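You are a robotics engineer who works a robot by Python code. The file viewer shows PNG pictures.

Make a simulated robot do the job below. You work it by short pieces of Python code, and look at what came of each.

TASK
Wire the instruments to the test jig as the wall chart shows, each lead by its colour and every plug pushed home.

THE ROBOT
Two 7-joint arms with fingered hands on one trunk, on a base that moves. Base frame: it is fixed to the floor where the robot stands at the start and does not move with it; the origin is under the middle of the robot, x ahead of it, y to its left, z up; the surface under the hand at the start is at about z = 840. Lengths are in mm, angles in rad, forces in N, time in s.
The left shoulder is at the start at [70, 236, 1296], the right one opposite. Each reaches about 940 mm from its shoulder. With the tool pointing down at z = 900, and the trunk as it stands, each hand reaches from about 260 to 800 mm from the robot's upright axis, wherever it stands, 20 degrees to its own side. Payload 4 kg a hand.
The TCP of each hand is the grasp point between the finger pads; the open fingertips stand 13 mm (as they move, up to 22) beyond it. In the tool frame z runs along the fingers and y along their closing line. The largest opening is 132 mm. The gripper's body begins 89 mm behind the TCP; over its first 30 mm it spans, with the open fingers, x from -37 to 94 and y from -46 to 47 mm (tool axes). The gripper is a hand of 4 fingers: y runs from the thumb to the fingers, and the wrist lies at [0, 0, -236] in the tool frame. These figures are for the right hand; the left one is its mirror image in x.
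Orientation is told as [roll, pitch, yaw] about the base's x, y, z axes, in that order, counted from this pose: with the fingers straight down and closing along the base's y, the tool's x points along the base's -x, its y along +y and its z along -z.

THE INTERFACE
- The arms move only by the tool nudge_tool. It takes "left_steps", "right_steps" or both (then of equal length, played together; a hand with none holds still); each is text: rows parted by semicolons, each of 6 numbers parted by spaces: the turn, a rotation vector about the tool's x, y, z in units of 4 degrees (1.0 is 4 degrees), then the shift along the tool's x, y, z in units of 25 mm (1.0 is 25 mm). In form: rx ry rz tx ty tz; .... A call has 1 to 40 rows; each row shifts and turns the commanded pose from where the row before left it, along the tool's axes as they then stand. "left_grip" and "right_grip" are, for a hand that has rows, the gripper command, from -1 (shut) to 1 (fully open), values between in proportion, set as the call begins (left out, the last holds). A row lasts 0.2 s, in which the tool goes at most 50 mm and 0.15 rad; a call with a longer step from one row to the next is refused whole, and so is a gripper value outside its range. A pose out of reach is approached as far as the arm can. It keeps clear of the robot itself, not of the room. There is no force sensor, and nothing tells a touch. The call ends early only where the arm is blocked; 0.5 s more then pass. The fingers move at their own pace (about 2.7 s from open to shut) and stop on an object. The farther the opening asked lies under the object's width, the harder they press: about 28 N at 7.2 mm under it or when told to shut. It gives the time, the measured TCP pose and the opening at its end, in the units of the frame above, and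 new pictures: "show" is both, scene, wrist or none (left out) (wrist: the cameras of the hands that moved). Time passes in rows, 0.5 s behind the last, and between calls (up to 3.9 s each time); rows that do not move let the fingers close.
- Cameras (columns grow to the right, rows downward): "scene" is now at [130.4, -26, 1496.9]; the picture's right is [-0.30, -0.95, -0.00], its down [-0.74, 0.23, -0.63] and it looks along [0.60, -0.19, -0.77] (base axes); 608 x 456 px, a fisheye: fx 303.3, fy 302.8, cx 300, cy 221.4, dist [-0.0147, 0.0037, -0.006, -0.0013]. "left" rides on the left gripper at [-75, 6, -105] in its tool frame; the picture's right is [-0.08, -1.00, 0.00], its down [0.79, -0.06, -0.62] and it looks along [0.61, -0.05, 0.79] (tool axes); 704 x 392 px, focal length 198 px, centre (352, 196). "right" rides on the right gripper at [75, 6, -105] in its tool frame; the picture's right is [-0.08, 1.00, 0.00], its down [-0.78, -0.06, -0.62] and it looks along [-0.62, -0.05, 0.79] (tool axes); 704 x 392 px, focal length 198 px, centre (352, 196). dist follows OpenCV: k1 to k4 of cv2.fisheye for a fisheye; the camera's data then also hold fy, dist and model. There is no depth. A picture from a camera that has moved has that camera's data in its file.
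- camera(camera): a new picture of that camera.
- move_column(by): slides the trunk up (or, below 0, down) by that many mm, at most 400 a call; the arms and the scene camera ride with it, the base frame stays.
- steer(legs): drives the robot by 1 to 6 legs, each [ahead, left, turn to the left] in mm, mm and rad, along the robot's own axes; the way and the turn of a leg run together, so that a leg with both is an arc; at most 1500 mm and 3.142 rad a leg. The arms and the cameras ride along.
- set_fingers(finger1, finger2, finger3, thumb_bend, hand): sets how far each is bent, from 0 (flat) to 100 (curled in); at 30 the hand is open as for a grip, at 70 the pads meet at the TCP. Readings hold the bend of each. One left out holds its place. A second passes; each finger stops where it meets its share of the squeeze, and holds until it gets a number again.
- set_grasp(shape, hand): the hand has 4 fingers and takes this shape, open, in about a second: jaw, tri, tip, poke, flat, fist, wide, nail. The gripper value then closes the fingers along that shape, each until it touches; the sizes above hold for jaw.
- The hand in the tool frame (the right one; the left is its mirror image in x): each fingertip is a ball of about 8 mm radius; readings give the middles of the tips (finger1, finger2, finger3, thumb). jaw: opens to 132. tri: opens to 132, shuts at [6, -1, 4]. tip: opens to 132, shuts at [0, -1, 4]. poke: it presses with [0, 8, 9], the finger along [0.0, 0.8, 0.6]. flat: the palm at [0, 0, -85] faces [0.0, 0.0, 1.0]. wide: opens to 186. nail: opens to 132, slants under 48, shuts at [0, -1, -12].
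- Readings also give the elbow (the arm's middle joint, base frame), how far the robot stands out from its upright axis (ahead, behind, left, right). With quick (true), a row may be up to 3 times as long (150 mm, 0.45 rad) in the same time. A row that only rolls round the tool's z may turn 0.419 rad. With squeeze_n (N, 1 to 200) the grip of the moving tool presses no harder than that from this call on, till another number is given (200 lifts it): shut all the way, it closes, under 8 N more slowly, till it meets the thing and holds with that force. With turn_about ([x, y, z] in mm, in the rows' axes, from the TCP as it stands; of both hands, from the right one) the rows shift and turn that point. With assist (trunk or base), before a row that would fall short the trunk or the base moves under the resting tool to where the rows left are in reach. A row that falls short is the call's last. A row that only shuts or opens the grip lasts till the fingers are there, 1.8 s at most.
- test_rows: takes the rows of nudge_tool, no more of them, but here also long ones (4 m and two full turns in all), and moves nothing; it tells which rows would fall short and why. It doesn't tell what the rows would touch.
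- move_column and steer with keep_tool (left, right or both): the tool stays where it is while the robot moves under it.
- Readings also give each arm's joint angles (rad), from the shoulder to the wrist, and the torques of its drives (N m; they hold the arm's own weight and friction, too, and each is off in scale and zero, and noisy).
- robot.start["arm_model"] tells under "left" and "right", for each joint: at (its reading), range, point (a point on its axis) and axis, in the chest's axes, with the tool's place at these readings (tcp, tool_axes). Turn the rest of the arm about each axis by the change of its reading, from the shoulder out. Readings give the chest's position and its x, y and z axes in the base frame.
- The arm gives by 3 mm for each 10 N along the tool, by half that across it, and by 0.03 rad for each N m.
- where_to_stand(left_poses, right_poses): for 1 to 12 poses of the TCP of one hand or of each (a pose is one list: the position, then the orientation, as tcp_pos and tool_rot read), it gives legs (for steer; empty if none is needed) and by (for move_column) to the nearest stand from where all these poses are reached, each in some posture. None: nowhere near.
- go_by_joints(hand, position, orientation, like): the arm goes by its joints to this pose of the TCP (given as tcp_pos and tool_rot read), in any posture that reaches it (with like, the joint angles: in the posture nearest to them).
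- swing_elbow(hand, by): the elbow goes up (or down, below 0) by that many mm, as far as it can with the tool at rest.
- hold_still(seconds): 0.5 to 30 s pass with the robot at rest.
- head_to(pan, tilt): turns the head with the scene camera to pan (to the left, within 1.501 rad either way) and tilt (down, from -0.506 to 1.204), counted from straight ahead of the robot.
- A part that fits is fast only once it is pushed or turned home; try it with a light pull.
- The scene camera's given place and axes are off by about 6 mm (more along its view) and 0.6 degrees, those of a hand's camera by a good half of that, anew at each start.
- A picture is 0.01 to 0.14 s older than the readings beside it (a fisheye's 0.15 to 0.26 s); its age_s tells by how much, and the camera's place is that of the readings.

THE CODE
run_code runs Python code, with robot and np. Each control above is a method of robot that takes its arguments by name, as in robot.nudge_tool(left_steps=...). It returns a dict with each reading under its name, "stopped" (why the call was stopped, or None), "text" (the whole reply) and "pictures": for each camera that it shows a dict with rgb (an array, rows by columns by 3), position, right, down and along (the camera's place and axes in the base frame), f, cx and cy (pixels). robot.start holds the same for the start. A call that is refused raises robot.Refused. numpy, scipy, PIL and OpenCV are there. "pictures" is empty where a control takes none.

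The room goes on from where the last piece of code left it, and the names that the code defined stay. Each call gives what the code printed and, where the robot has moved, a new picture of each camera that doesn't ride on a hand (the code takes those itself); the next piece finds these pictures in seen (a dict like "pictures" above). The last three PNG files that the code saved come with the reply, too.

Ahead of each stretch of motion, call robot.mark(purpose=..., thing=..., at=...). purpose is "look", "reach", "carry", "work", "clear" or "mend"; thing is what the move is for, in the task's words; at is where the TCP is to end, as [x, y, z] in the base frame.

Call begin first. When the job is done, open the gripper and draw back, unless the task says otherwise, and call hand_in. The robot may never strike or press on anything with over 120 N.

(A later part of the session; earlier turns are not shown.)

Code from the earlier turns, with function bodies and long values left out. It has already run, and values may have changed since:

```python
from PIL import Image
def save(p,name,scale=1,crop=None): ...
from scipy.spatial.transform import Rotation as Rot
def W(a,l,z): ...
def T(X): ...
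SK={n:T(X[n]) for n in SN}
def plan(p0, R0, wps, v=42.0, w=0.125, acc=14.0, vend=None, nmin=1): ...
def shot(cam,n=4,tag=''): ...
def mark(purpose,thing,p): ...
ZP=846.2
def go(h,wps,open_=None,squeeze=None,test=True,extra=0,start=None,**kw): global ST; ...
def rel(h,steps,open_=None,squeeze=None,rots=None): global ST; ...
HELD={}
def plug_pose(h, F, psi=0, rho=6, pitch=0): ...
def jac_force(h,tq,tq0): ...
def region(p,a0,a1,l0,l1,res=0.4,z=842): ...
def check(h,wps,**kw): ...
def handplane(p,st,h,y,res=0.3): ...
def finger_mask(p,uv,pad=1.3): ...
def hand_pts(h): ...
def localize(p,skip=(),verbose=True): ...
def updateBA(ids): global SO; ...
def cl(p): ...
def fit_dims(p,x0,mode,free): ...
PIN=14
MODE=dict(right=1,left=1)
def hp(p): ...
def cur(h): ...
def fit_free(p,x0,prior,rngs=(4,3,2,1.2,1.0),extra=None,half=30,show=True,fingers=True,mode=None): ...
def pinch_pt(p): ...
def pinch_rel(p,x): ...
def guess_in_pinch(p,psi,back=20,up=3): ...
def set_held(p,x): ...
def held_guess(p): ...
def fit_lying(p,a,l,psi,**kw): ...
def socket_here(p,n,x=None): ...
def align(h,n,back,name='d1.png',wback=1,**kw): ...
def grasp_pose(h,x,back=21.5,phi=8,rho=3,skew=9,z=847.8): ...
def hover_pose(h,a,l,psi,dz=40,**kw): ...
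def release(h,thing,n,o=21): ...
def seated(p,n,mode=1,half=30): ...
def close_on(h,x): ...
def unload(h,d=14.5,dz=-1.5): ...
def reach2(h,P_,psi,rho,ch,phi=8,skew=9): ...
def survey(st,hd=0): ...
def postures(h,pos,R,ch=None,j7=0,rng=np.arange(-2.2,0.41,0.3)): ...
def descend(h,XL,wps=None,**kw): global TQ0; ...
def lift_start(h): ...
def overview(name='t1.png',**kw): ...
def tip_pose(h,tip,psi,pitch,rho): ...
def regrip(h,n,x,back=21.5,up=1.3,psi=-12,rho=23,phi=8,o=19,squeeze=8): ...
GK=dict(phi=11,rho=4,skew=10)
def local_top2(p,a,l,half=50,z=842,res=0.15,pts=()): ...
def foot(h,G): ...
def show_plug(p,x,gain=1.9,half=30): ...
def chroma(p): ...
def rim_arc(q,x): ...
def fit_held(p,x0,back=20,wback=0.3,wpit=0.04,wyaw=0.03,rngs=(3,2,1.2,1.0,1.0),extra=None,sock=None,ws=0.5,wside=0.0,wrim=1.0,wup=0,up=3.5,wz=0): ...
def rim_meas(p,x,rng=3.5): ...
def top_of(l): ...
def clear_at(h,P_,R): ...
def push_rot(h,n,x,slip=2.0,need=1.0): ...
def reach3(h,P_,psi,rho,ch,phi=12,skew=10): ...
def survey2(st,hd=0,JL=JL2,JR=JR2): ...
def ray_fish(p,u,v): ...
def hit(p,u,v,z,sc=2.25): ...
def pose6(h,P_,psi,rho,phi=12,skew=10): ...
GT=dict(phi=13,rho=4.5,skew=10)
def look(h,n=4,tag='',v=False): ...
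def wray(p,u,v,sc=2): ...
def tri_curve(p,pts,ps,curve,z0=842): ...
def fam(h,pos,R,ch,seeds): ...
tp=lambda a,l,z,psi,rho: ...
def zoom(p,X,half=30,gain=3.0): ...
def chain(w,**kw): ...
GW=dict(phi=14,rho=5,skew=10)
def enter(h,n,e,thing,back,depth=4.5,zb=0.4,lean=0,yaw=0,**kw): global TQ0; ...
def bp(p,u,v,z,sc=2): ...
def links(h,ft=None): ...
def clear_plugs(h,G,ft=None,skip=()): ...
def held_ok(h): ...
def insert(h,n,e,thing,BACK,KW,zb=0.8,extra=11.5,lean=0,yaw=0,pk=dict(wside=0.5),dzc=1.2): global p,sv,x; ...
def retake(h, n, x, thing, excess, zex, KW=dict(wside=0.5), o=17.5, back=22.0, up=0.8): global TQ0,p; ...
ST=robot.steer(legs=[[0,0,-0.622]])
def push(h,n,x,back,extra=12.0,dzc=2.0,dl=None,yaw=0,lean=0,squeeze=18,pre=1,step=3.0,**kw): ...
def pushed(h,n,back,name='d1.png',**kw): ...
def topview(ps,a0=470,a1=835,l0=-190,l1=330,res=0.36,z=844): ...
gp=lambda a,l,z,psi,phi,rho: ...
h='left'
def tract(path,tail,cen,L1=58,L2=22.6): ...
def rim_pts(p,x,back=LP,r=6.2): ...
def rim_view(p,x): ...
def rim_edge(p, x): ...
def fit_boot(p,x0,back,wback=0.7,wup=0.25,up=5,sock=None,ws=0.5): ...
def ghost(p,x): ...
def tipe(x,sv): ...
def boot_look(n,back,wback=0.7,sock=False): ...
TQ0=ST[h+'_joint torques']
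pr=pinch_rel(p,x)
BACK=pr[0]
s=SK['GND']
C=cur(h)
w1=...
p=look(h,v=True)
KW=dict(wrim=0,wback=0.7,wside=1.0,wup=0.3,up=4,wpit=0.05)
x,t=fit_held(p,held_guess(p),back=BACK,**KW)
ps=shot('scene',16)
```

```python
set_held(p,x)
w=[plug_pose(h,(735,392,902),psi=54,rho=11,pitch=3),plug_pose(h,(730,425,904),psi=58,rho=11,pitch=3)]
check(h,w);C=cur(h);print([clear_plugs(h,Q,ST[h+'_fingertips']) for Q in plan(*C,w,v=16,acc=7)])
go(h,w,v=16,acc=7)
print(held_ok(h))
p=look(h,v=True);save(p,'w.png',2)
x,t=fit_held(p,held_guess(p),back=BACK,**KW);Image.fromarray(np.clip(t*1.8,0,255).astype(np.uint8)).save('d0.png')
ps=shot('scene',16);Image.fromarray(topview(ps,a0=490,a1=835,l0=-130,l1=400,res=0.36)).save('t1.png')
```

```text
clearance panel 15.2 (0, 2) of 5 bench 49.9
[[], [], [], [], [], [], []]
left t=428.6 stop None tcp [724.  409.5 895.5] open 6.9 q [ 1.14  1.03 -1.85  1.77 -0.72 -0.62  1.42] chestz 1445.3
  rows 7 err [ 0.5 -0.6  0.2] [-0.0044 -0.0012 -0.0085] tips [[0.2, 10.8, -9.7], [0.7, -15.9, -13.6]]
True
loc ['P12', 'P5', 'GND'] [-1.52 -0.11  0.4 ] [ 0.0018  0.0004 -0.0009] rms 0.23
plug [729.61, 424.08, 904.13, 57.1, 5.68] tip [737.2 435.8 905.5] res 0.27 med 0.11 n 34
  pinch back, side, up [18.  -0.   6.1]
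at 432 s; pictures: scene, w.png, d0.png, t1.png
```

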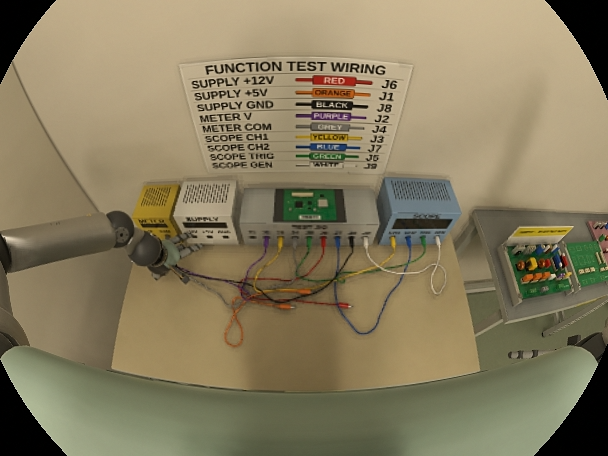

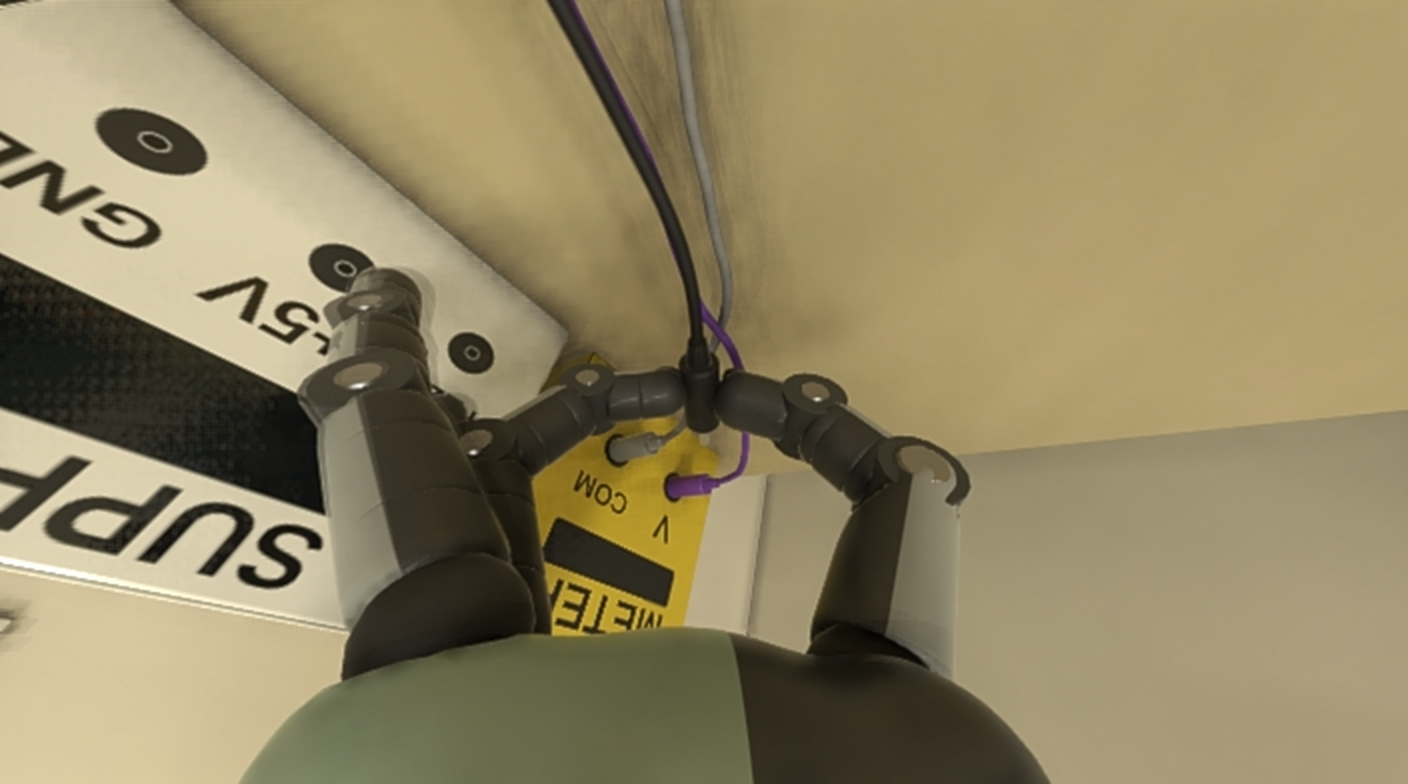

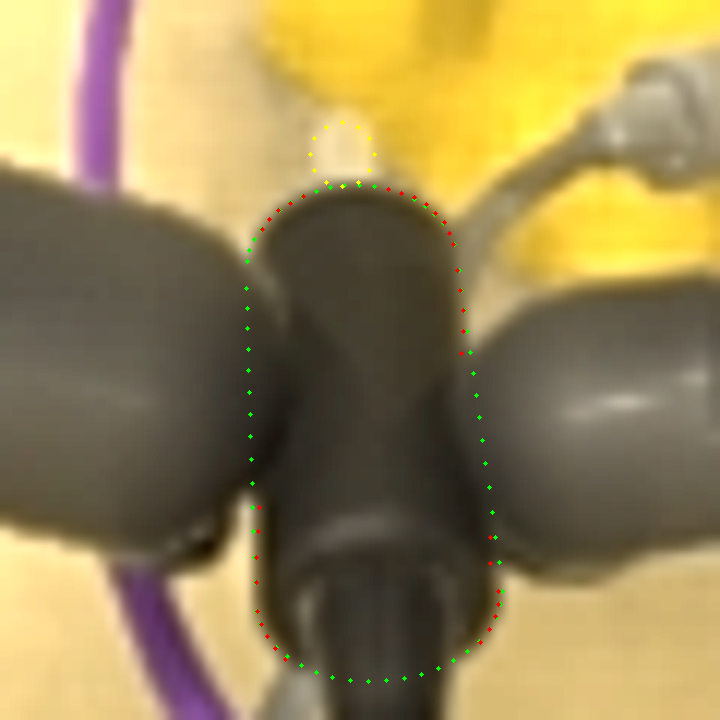

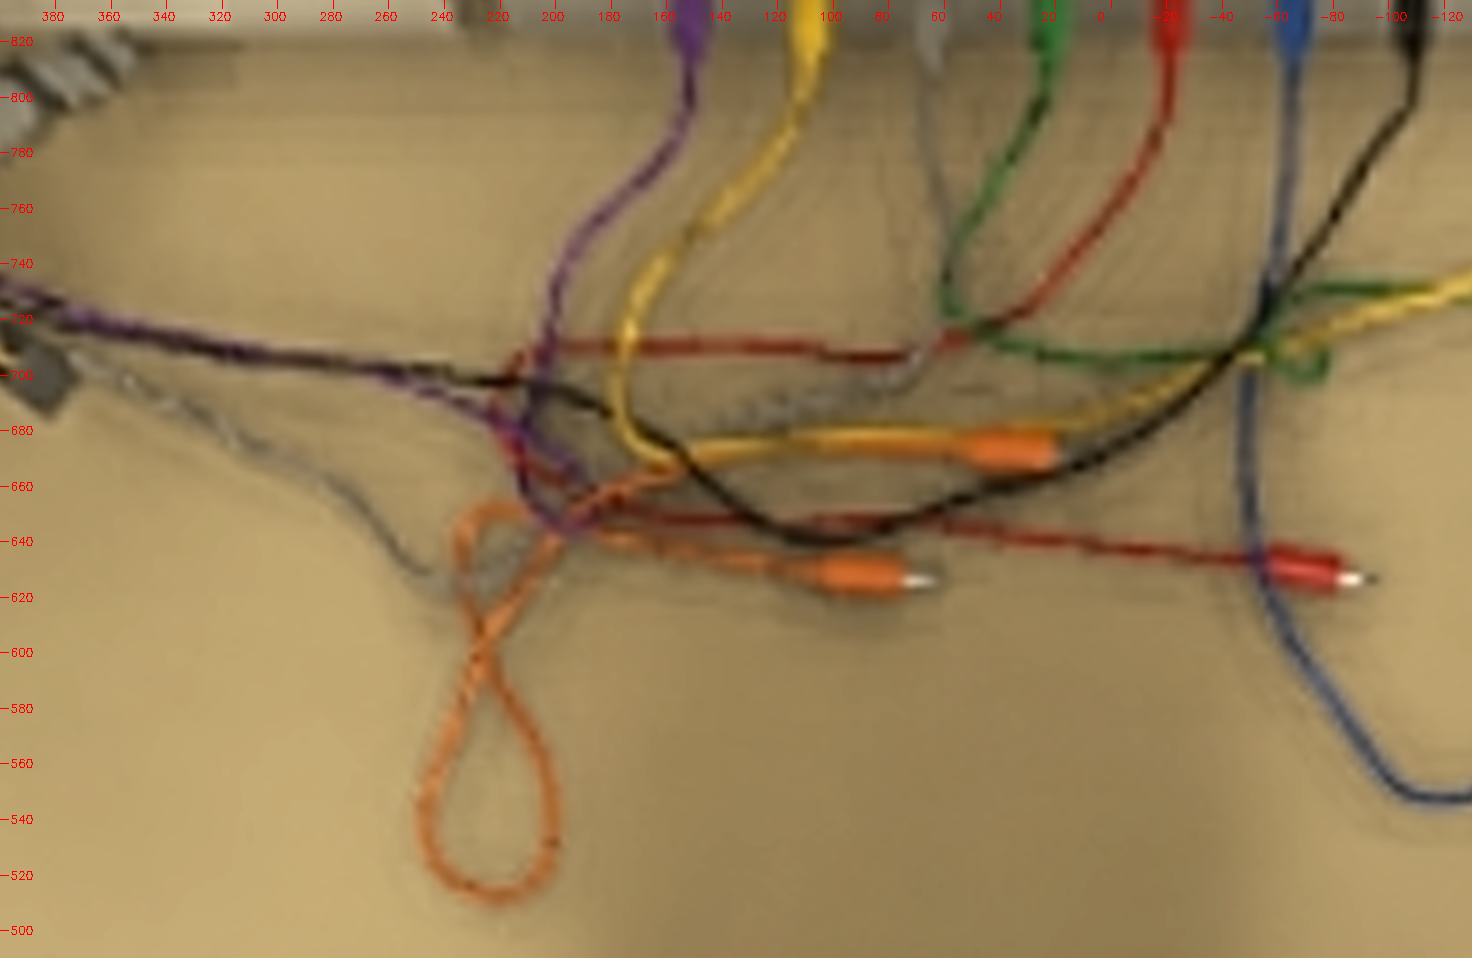

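```python
set_held(p,x);ft=ST[h+'_fingertips']
for pit in (2,4,6):
    Q=plug_pose(h,(s[0]-6,s[1],s[2]),psi=-3,rho=11,pitch=pit);print(pit,clear_plugs(h,Q,ft),clear_at(h,*Q)[:3])
w=[plug_pose(h,(750,365,901),psi=38,rho=11,pitch=4),plug_pose(h,(780,295,893),psi=8,rho=11,pitch=4),plug_pose(h,(s[0]-22,s[1]+0.7,s[2]-0.3),psi=-3,rho=11,pitch=4)]
check(h,w)
mark('carry','black plug',w[-1][0])
go(h,w,v=26,acc=9)
print(held_ok(h))
KW=dict(wrim=0,wback=0.7,wside=1.0,wup=0.3,up=5.3,wpit=0.05)
p,x,sv,e=align(h,'GND',BACK,**KW);save(p,'w.png',2)
```

```text
2 [('J2', np.float64(24.0), 6)] [(np.float64(4.812574264370028), 10), (np.float64(7.213603417506533), 2), (np.float64(8.759198245676885), 13)]
4 [('J2', np.float64(24.0), 6)] [(np.float64(7.630663286928893), 2), (np.float64(8.16132172201742), 10), (np.float64(8.810262166348025), 13)]
6 [('J2', np.float64(24.0), 6)] [(np.float64(8.040820967082709), 2), (np.float64(8.843441553181151), 13), (np.float64(10.948594139646275), 14)]
  clearance panel 7.7 (10, 17) of 11 bench 34.7
left t=434.6 stop None tcp [788.9 268.6 874.3] open 6.2 q [ 1.24  0.72 -1.97  1.48 -0.6  -0.18  0.52] chestz 1446.6
  rows 11 err [ 1.8  0.6 -1.5] [0.0006 0.0022 0.0071] tips [[0.3, 9.7, -9.8], [0.7, -15.9, -13.6]]
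True
loc ['P12', 'GND'] [-0.48  1.41 -0.08] [-0.001   0.0003  0.0024] rms 0.35
plug [804.43, 270.08, 882.81, -4.84, 9.83] tip [818.2 268.9 885.2] res 0.33 med 0.22 n 36
  pinch back, side, up [17.9 -0.7  7.5]
socket GND offset from map [-0.02 -0.1 ] n 25
tip - socket [-6.48  0.64  1.26] [15.0, 73.0, 15.0, 89.0]
at 435 s; pictures: scene, d1.png, w.png
```

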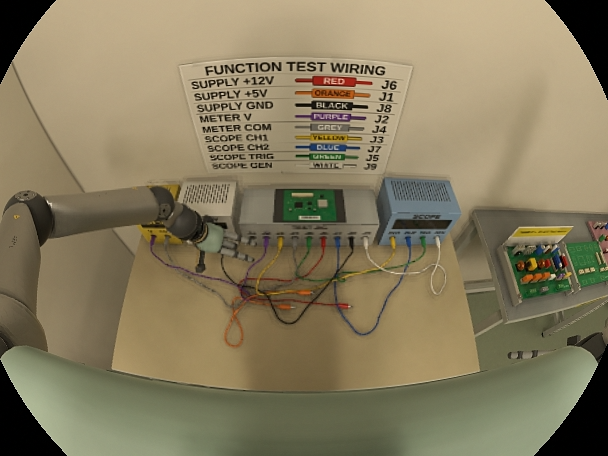

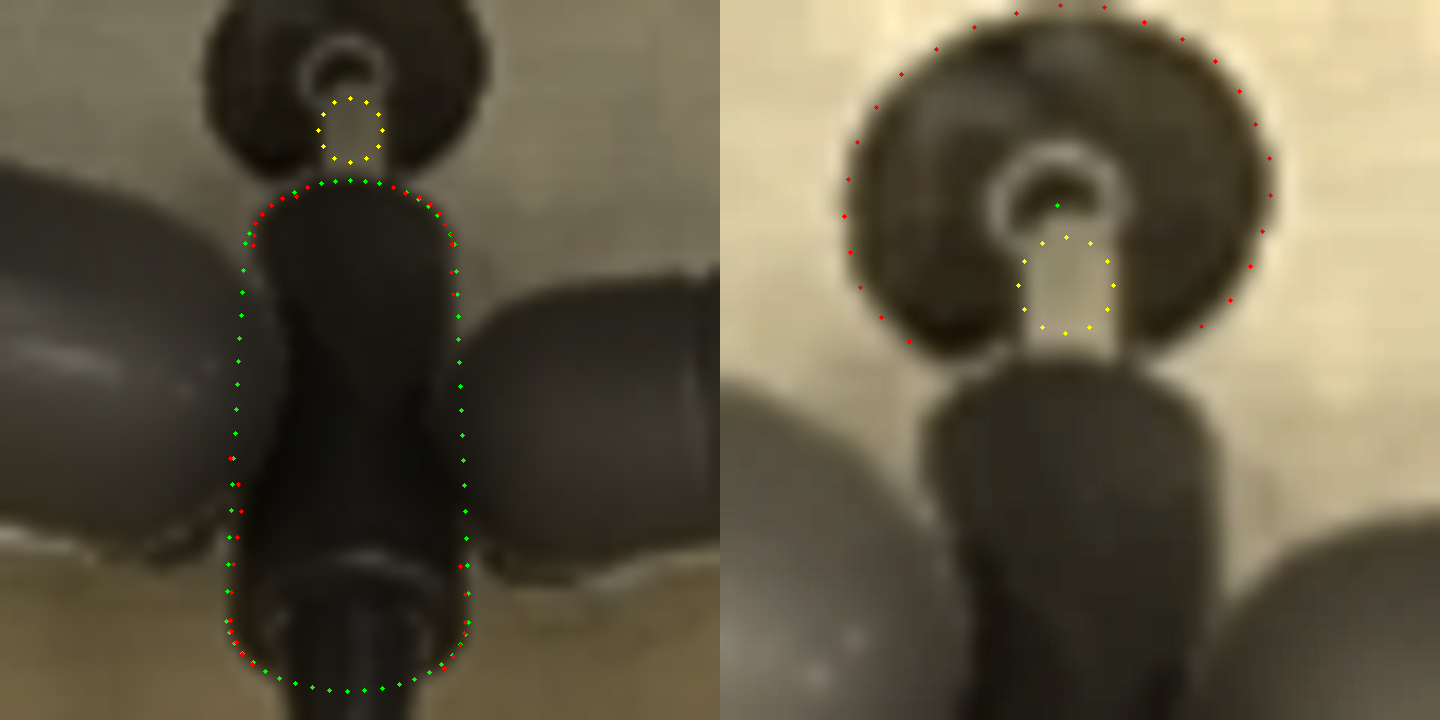

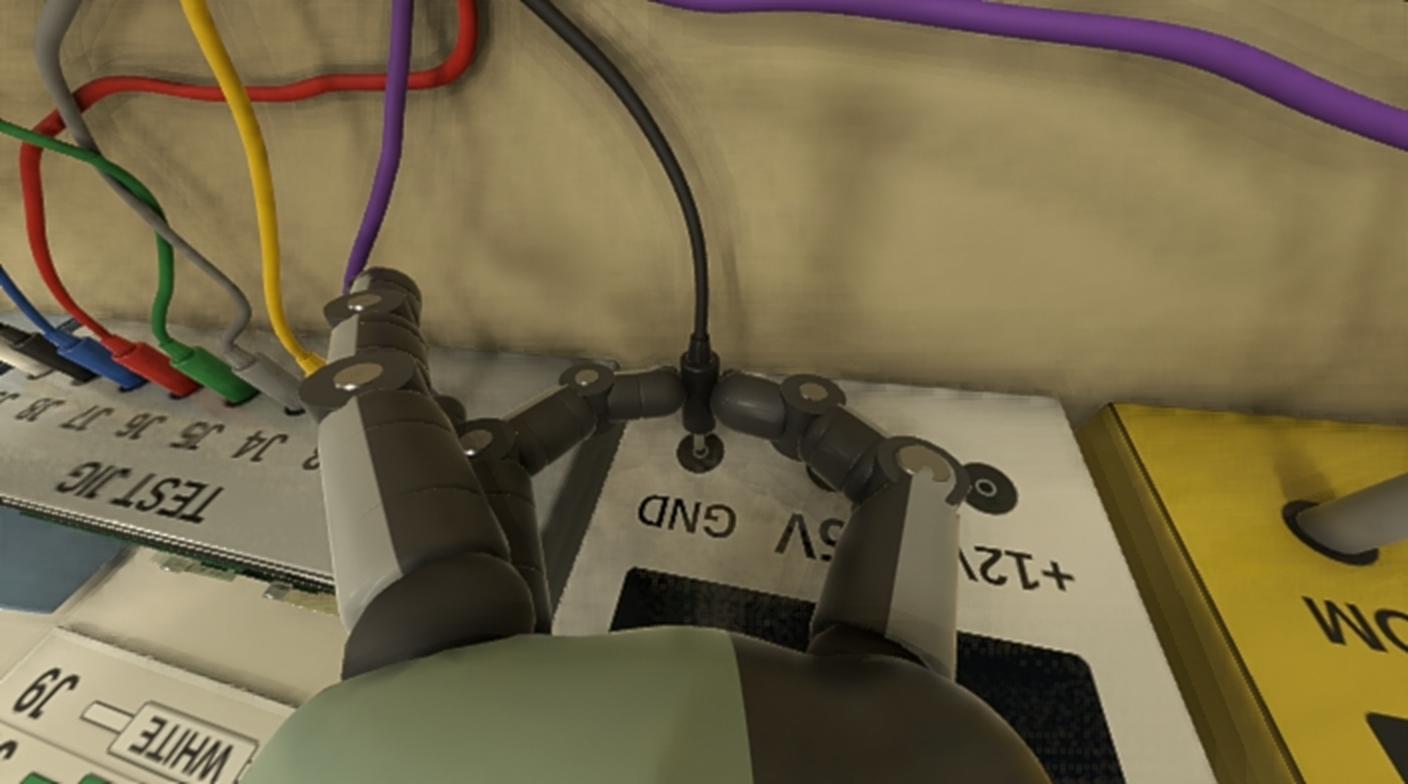

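```python
print(h,MODE,BACK,e,KW)
print(cur(h))
```

```text
left {'right': 0, 'left': 0} 18.230475805708753 [-6.47859732  0.64359741  1.26146522] {'wrim': 0, 'wback': 0.7, 'wside': 1.0, 'wup': 0.3, 'up': 5.3, 'wpit': 0.05}
(array([831.21752433, -25.59852257, 875.25761935]), array([[ 0.84842409, -0.50981554,  0.14235403],
       [-0.45678901, -0.84107527, -0.28971744],
       [ 0.26743291,  0.1807775 , -0.94646666]]))
at 435 s; pictures: none, as the robot has not moved
```

```python
p,x,sv,e=align(h,'GND',BACK,name='d1.png',**KW)
print(x,pinch_rel(p,x))
save(p,'d2.png',2)
ps=shot('scene',16);
Image.fromarray(topview(ps,a0=490,a1=835,l0=-130,l1=400)).save('d3.png') if isinstance(topview(ps,a0=490,a1=835,l0=-130,l1=400),np.ndarray) else None
```

```text
loc ['P12', 'GND'] [-0.46  1.42 -0.08] [-0.0015  0.0002  0.0027] rms 0.09
plug [804.52, 270.07, 882.81, -4.79, 10.04] tip [818.3 268.9 885.2] res 0.34 med 0.22 n 36
  pinch back, side, up [18.  -0.7  7.5]
socket GND offset from map [-0.01 -0.07] n 25
tip - socket [-6.4   0.63  1.28] [15.0, 73.0, 15.0, 89.0]
[804.51757099 270.0676921  882.80762138  -4.79353757  10.04007299] [17.95224911 -0.72531717  7.54778699]
at 435 s; pictures: d1.png, d2.png, d3.png
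```

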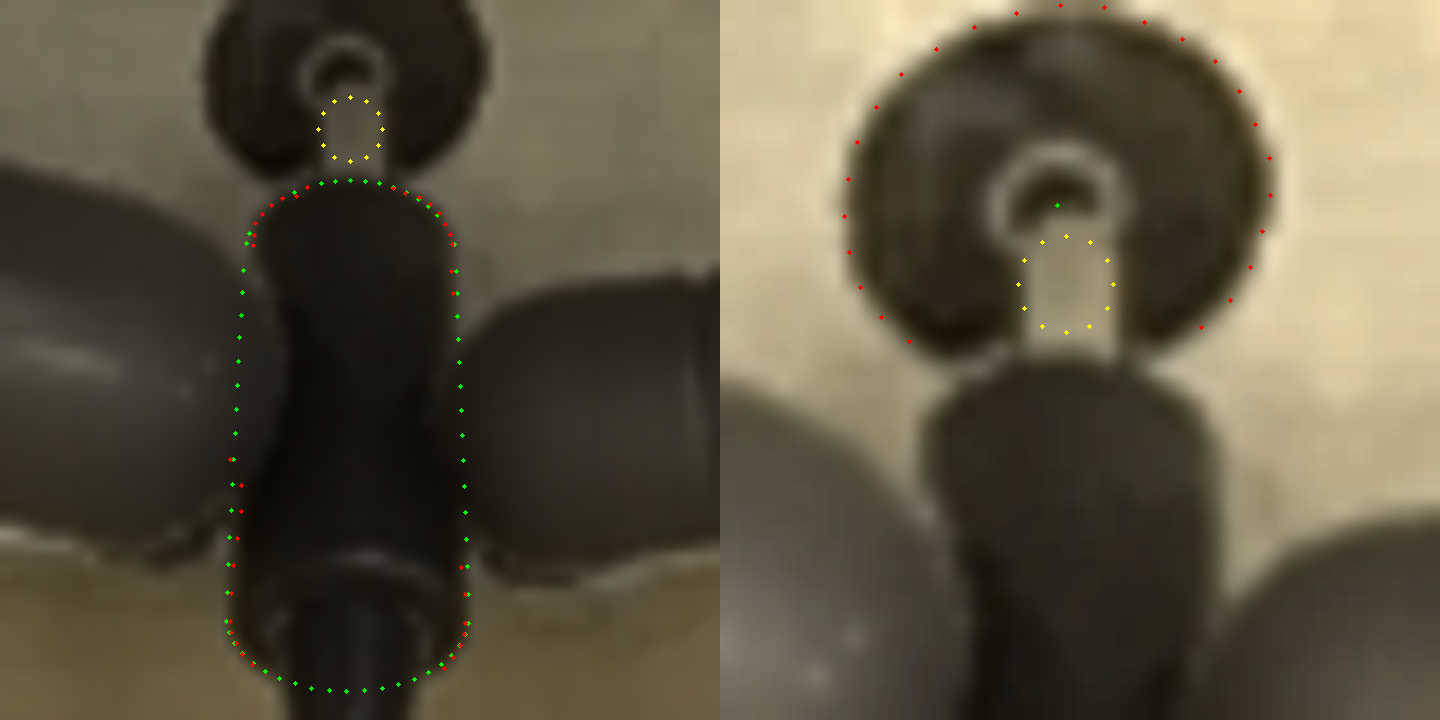

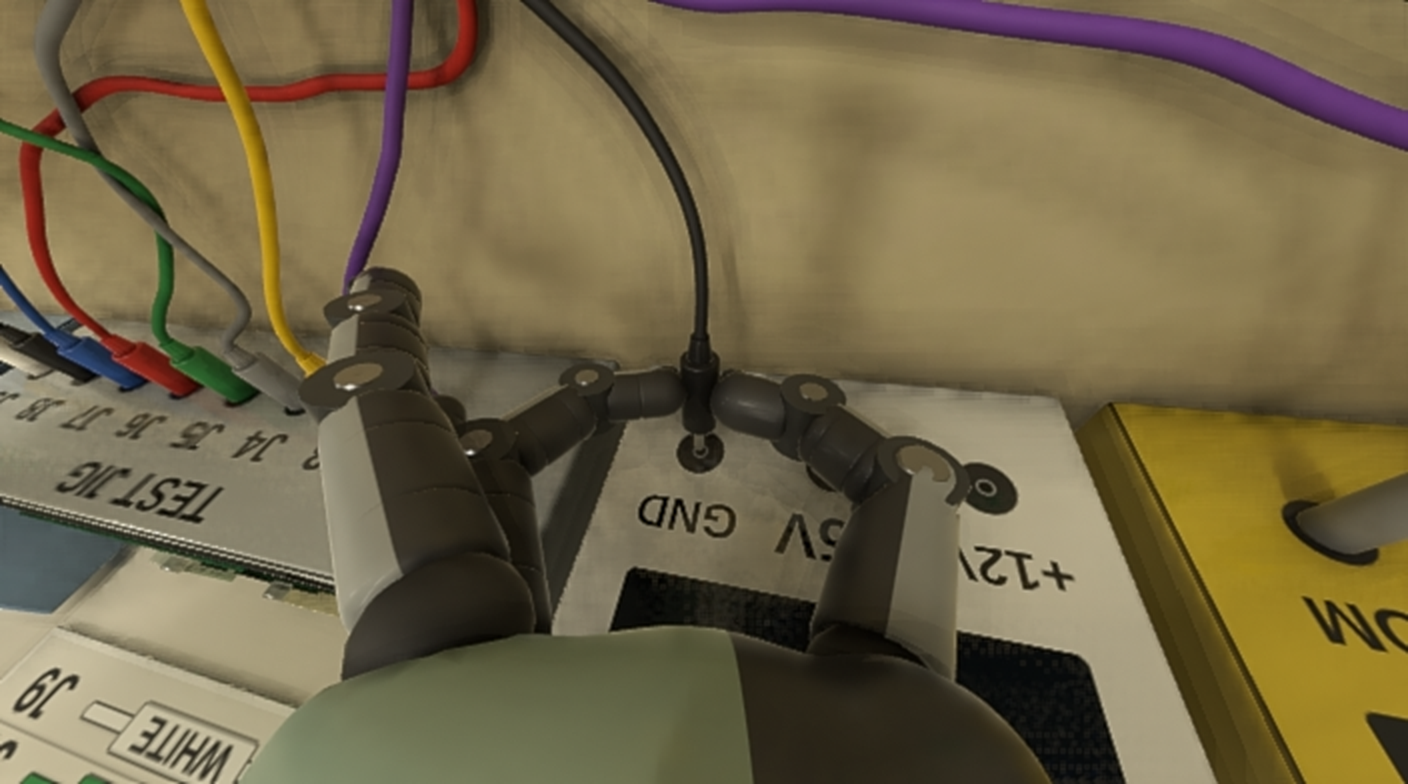

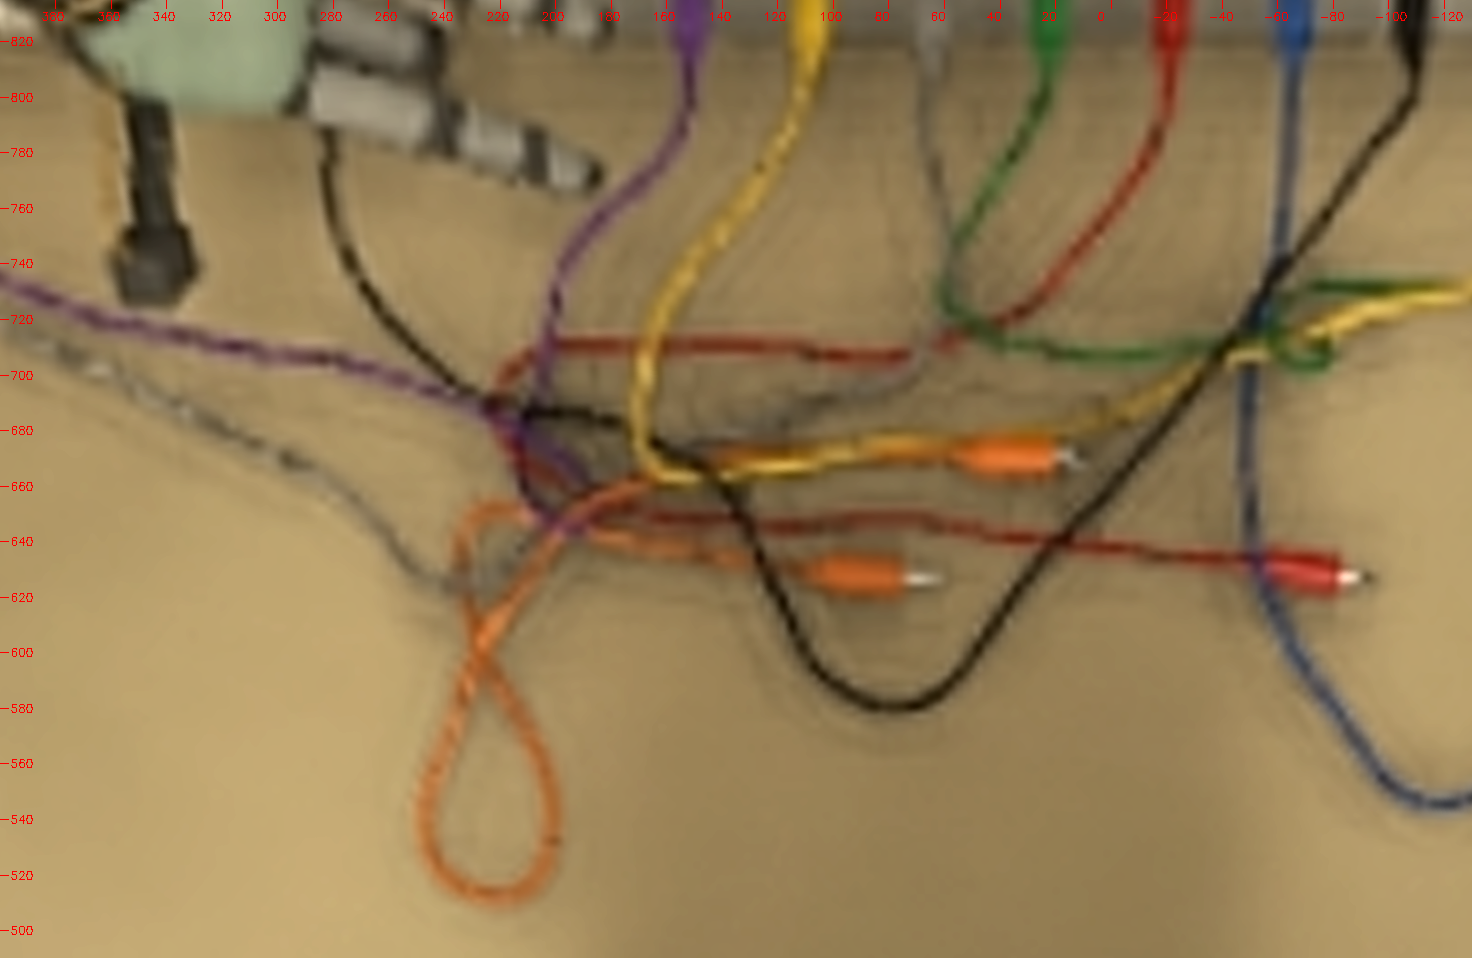

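```python
P_,R=cur(h);tip=T(R@(HELD[h][0]+PIN*HELD[h][1]));rv=np.array([0,2.5,0.5]);e2=np.array(e)+np.cross(np.radians(rv),tip)
print(e2)
mark('work','black plug',P_+W(-e2[0]+14,-e2[1],-e2[2]))
rel(h,[(-e2[0]-3.0,-e2[1],-e2[2]+0.5)],rots=[rv])
p,x,sv,e=align(h,'GND',BACK,name='d1.png',**KW)
print(held_ok(h),clear_at(h,cur(h)[0]+W(11,0,2),cur(h)[1])[:4])
```

```text
[-5.96484701  0.90160016 -0.08355434]
left t=435.3 stop None tcp [790.6 267.8 876.1] open 6.2 q [ 1.25  0.7  -1.96  1.44 -0.64 -0.13  0.54] chestz 1446.6
  asked [ 3.  -0.9  0.6] moved [ 3.2 -2.9  1.2] turned [0.09 2.23 0.34] tips [[0.3, 9.7, -9.8], [-0.4, -14.3, -13.2]] tq [16.75, 2.67, 8.84, 1.95, 0.89, -0.02, -0.1]
loc ['P12', 'GND'] [-0.61  1.4  -0.34] [-0.0015  0.0005  0.0026] rms 0.04
plug [807.42, 268.59, 882.98, -4.67, 7.9] tip [821.2 267.5 884.9] res 0.31 med 0.17 n 33
  pinch back, side, up [18.  -0.   7.4]
socket GND offset from map [-0.07 -0.14] n 24
tip - socket [-3.41 -0.76  1.01] [15.0, 73.0, 15.0, 89.0]
True [(np.float64(5.481764749633157), 10), (np.float64(8.909152765165913), 2), (np.float64(9.231862765788264), 9), (np.float64(11.357759109764856), 13)]
at 435 s; pictures: scene, d1.png
```

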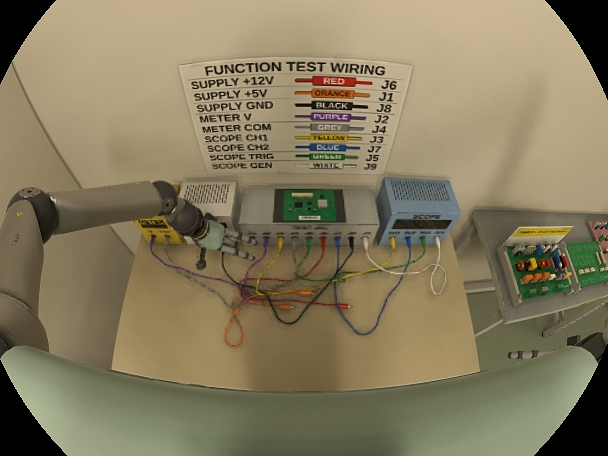

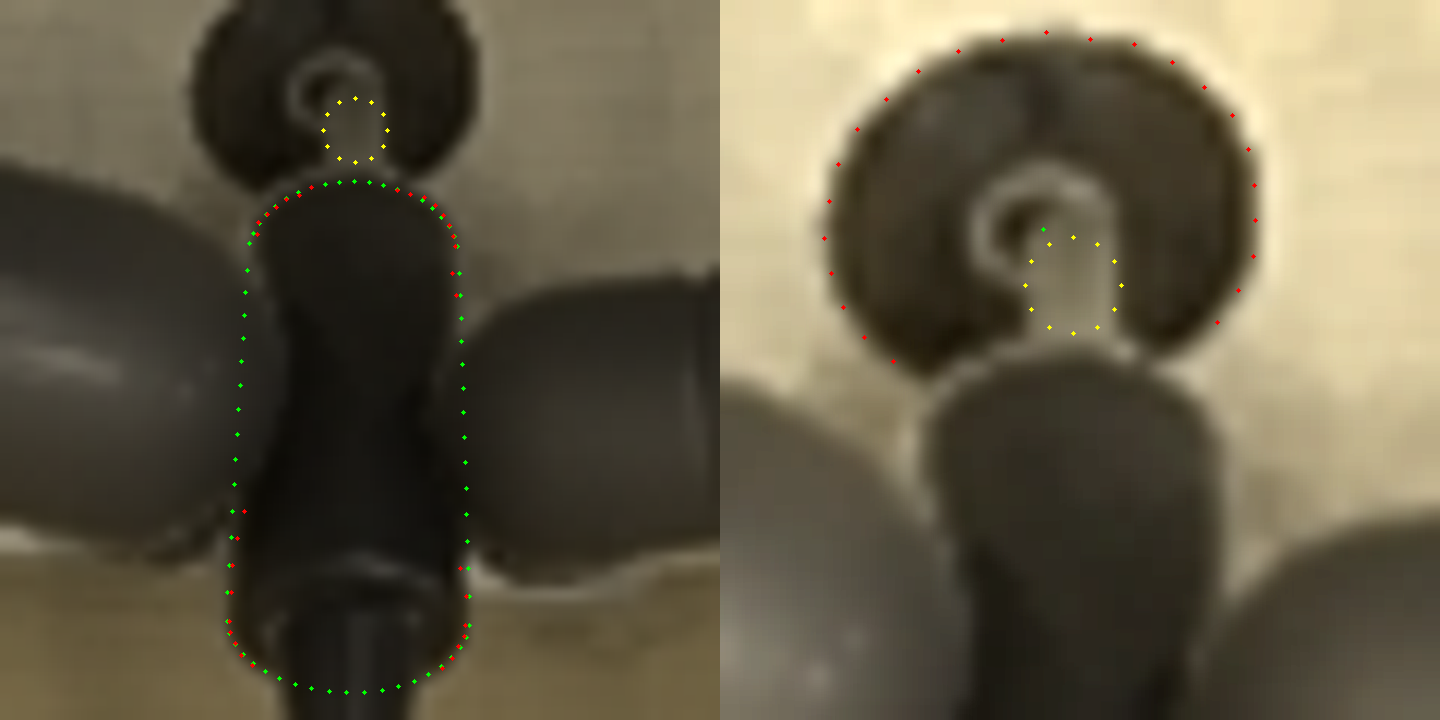

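```python
p,x,sv,e=enter(h,'GND',e,'black plug',BACK,zb=0.6,depth=4.2,name='d1.png',**KW)
print(held_ok(h))
```

```text
left t=436.7 stop None tcp [798.2 267.7 877.7] open 5.9 q [ 1.25  0.69 -1.96  1.41 -0.65 -0.12  0.53] chestz 1446.6
  asked [ 7.6  0.8 -0.4] moved [ 6.8 -1.4 -0.5] turned [ 0.01 -0.04 -0.23] tips [[0.3, 9.7, -9.8], [-0.4, -14.3, -13.2]] tq [18.23, 2.69, 9.21, 1.64, 1.02, -0.17, -0.09]
  force [0.6 0.4 1.7]
loc ['P12', 'GND'] [0.15 1.3  0.56] [-0.0005 -0.0005  0.0019] rms 0.08
plug [814.3, 268.43, 883.54, -5.17, 6.56] tip [828.1 267.2 885.1] res 0.79 med 0.54 n 32
  pinch back, side, up [18.  -0.2  6.6]
socket GND offset from map [-0.02 -0.19] n 20
tip - socket [ 3.5  -1.09  1.3 ] [15.0, 73.0, 15.0, 89.0]
True
at 437 s; pictures: scene, d1.png
```

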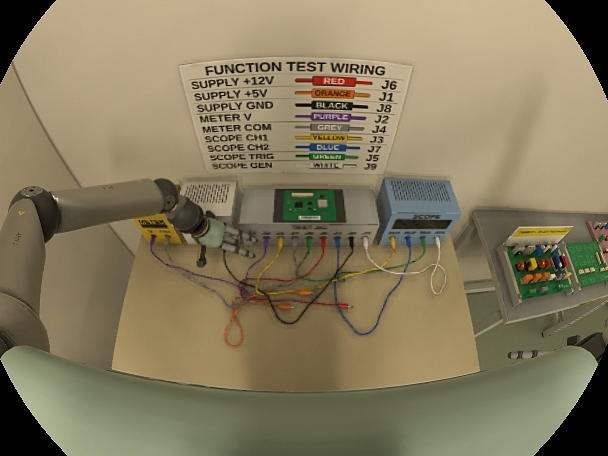

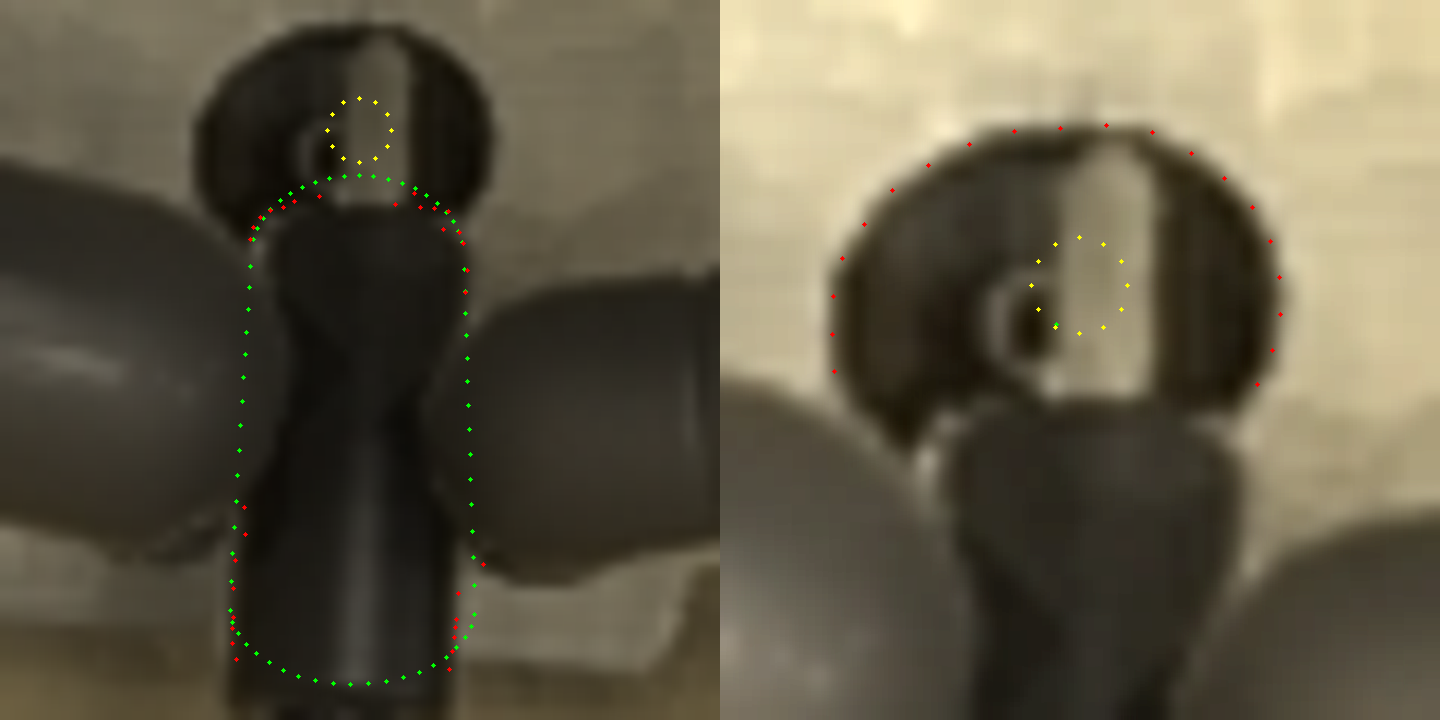

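```python
p=look(h,v=True);save(p,'d2.png',2)
ts=[]
for pit in(30,42):
    P0=T(pinch_pt(p)) if False else None
    g=[812.5,267.5,886.0,-5,pit]
    xx,t=fit_held(p,g,back=18,wback=0.1,wside=0.5,wrim=0,wpit=0.01);ts.append(t)
Image.fromarray(np.hstack(ts)).save('d1.png')
print(GK,GT,GW)
```

```text
loc ['P12', 'GND'] [0.15 1.3  0.55] [-0.0004 -0.0005  0.0018] rms 0.01
plug [812.0, 269.18, 885.71, -1.43, 29.62] tip [824.2 268.9 892.6] res 0.47 med 0.29 n 39
  pinch back, side, up [13.   0.3 10. ]
plug [814.56, 267.48, 882.59, -3.66, 29.2] tip [826.8 266.7 889.4] res 0.46 med 0.20 n 35
  pinch back, side, up [14.   0.1 14.1]
{'phi': 11, 'rho': 4, 'skew': 10} {'phi': 13, 'rho': 4.5, 'skew': 10} {'phi': 14, 'rho': 5, 'skew': 10}
at 437 s; pictures: d2.png, d1.png
```

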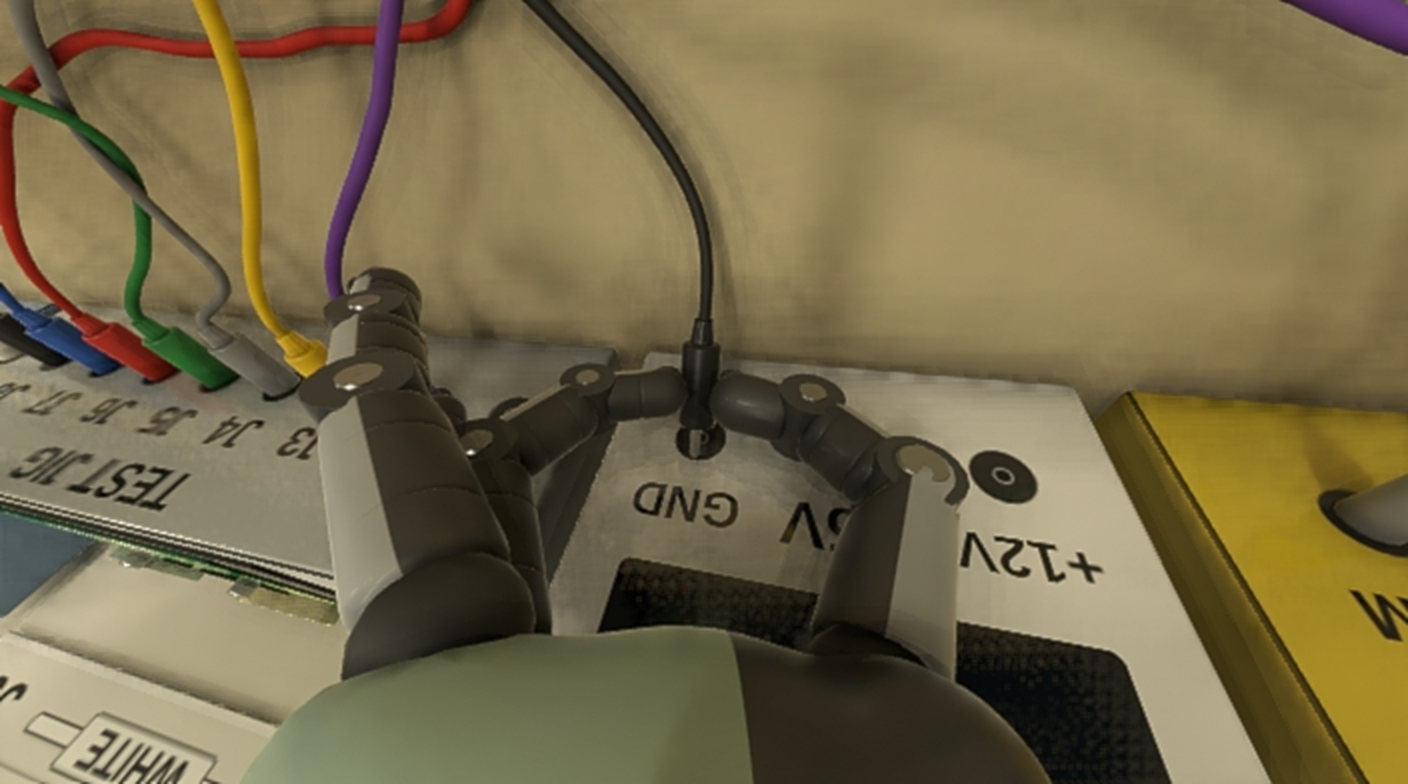

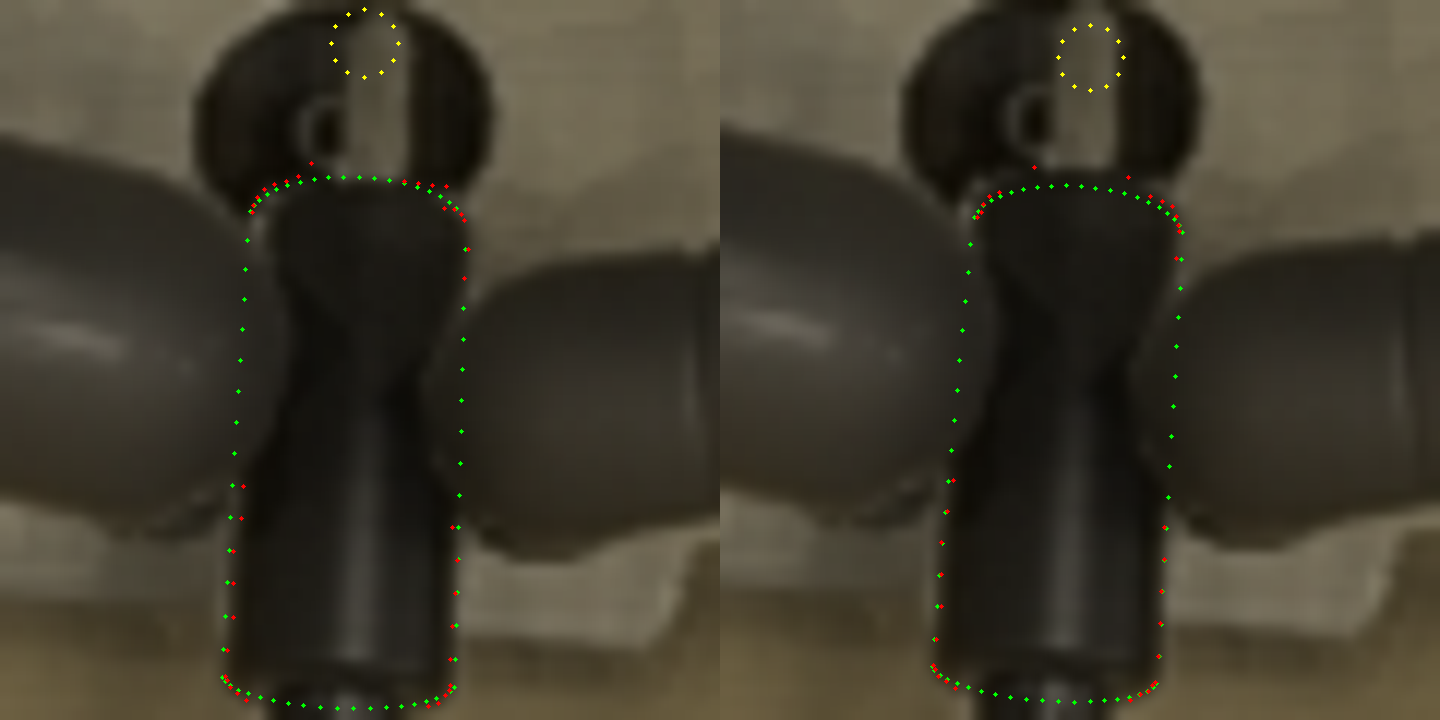

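```python
P_,R=cur(h);print(T(P_),T(pinch_pt(p)[0]))
ps=shot('scene',16)
outs=[]
for (a,l,psi) in[(795,300,0),(795,315,5)]:
    G=grasp_pose(h,[a,l,ZP,psi],**GT);print(np.round(T(G[0]),1),np.round(foot(h,G),0).tolist(),clear_at(h,*G)[:2],np.degrees(np.linalg.norm(Rot.from_matrix(G[1]@R.T).as_rotvec())))
    outs.append(local_top2(p,750,270,110,846,0.32,pts=foot(h,G)))
Image.fromarray(np.hstack(outs)).save('d1.png')
```

```text
[796.82372812 267.15975075 876.26004578] [795.87611997 271.63370768 887.80845468]
0 [736.7 213.7 840.5] under -8.0
1 [771.4 289.7 846.1] under -2.4
2 [780.5 206.9 850.9] under 2.4
3 [774.1 313.8 847.3] under -1.2
6 [731.5 214.2 862.1] under 12.1
13 [777.5 335.6 847.6] under -2.4
15 [766.5 268.7 852.7] under 4.2
[774.8 298.2 835.7] [[737.0, 214.0, 8.0], [771.0, 290.0, 8.0], [781.0, 207.0, 8.0], [774.0, 314.0, 8.0], [732.0, 214.0, 10.0], [778.0, 336.0, 10.0], [767.0, 269.0, 8.0]] [(np.float64(32.29472122461789), 10), (np.float64(35.661401292458436), 2)] 6.363383023971765
0 [736.7 213.7 840.5] under -8.0
1 [771.4 289.7 846.1] under -2.4
2 [780.5 206.9 850.9] under 2.4
3 [774.1 313.8 847.3] under -1.2
6 [731.5 214.2 862.1] under 12.1
13 [777.5 335.6 847.6] under -2.4
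15 [766.5 268.7 852.7] under 4.2
0 [744.4 224.  840.5] under -8.0
1 [772.3 302.7 846.1] under -2.4
2 [788.7 221.  850.9] under 2.4
3 [773.  326.9 847.3] under -1.2
6 [739.2 224.  862.1] under 12.1
13 [774.5 349.  847.6] under -2.4
15 [769.3 281.4 852.7] under 4.2
[775.  311.4 835.7] [[744.0, 224.0, 8.0], [772.0, 303.0, 8.0], [789.0, 221.0, 8.0], [773.0, 327.0, 8.0], [739.0, 224.0, 10.0], [774.0, 349.0, 10.0], [769.0, 281.0, 8.0]] [(np.float64(27.49461289663259), 2), (np.float64(30.753088395947657), 7)] 7.944307819712883
0 [744.4 224.  840.5] under -8.0
1 [772.3 302.7 846.1] under -2.4
2 [788.7 221.  850.9] under 2.4
3 [773.  326.9 847.3] under -1.2
6 [739.2 224.  862.1] under 12.1
13 [774.5 349.  847.6] under -2.4
15 [769.3 281.4 852.7] under 4.2
at 437 s; pictures: d1.png
```

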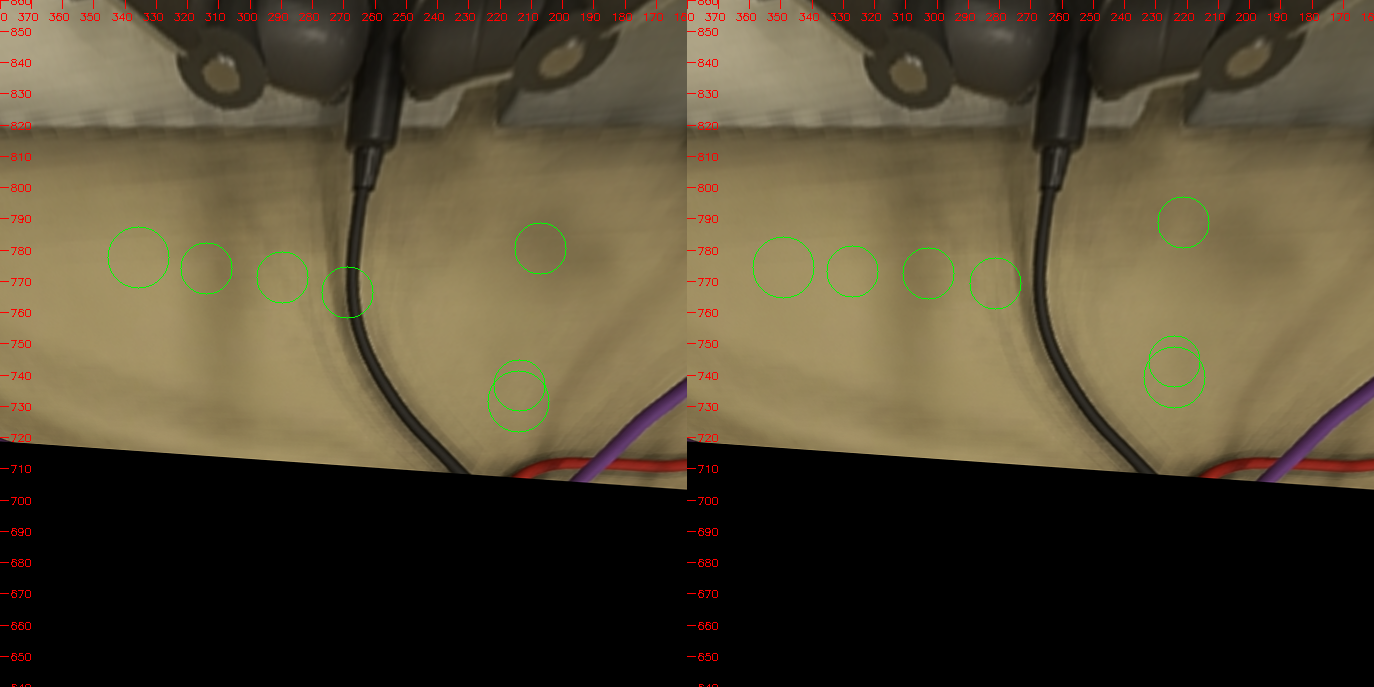

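```python
P_,R=cur(h)
G1=grasp_pose(h,[797,298,ZP,2],phi=13,rho=7,skew=10,z=854.5);foot(h,G1)
mark('mend','black plug',G1[0])
TQ0=ST[h+'_joint torques']
go(h,[(P_+W(-9,3,-6),R),(G1[0]+W(2,-5,12),G1[1]),G1],v=14,acc=6)
print(jac_force(h,ST[h+'_joint torques'],TQ0)[0],held_ok(h))
p=look(h,v=True);save(p,'d2.png',2)
x,t=fit_lying(p,778,299,0);print(pinch_rel(p,x));Image.fromarray(t).save('d1.png')
```

```text
0 [741.7 209.5 851.2] under 2.7
1 [773.7 286.9 853.2] under 4.7
2 [785.8 204.7 861.5] under 13.0
3 [775.6 311.  853.4] under 4.9
13 [778.3 333.  852.7] under 2.7
15 [769.6 266.  860.7] under 12.2
left t=438.4 stop None tcp [779.3 297.  843.7] open 6.2 q [ 1.19  0.7  -1.98  1.4  -0.62 -0.18  0.52] chestz 1446.7
  rows 6 err [ 1.5  0.1 -0.1] [ 0.0004  0.002  -0.0045] tips [[0.3, 9.7, -9.8], [-0.4, -14.3, -13.2]]
[-2.   0.8 -4.7] True
loc ['P5', 'GND'] [-1.38  0.82  0.7 ] [-0.0019 -0.0003  0.0015] rms 0.35
plug [793.33, 297.32, 846.2, -4.42, -0.0] tip [807.3 296.2 846.2] res 0.70 med 0.16 n 30
[17.5516474   0.20736714  8.81685223]
at 438 s; pictures: scene, d2.png, d1.png
```

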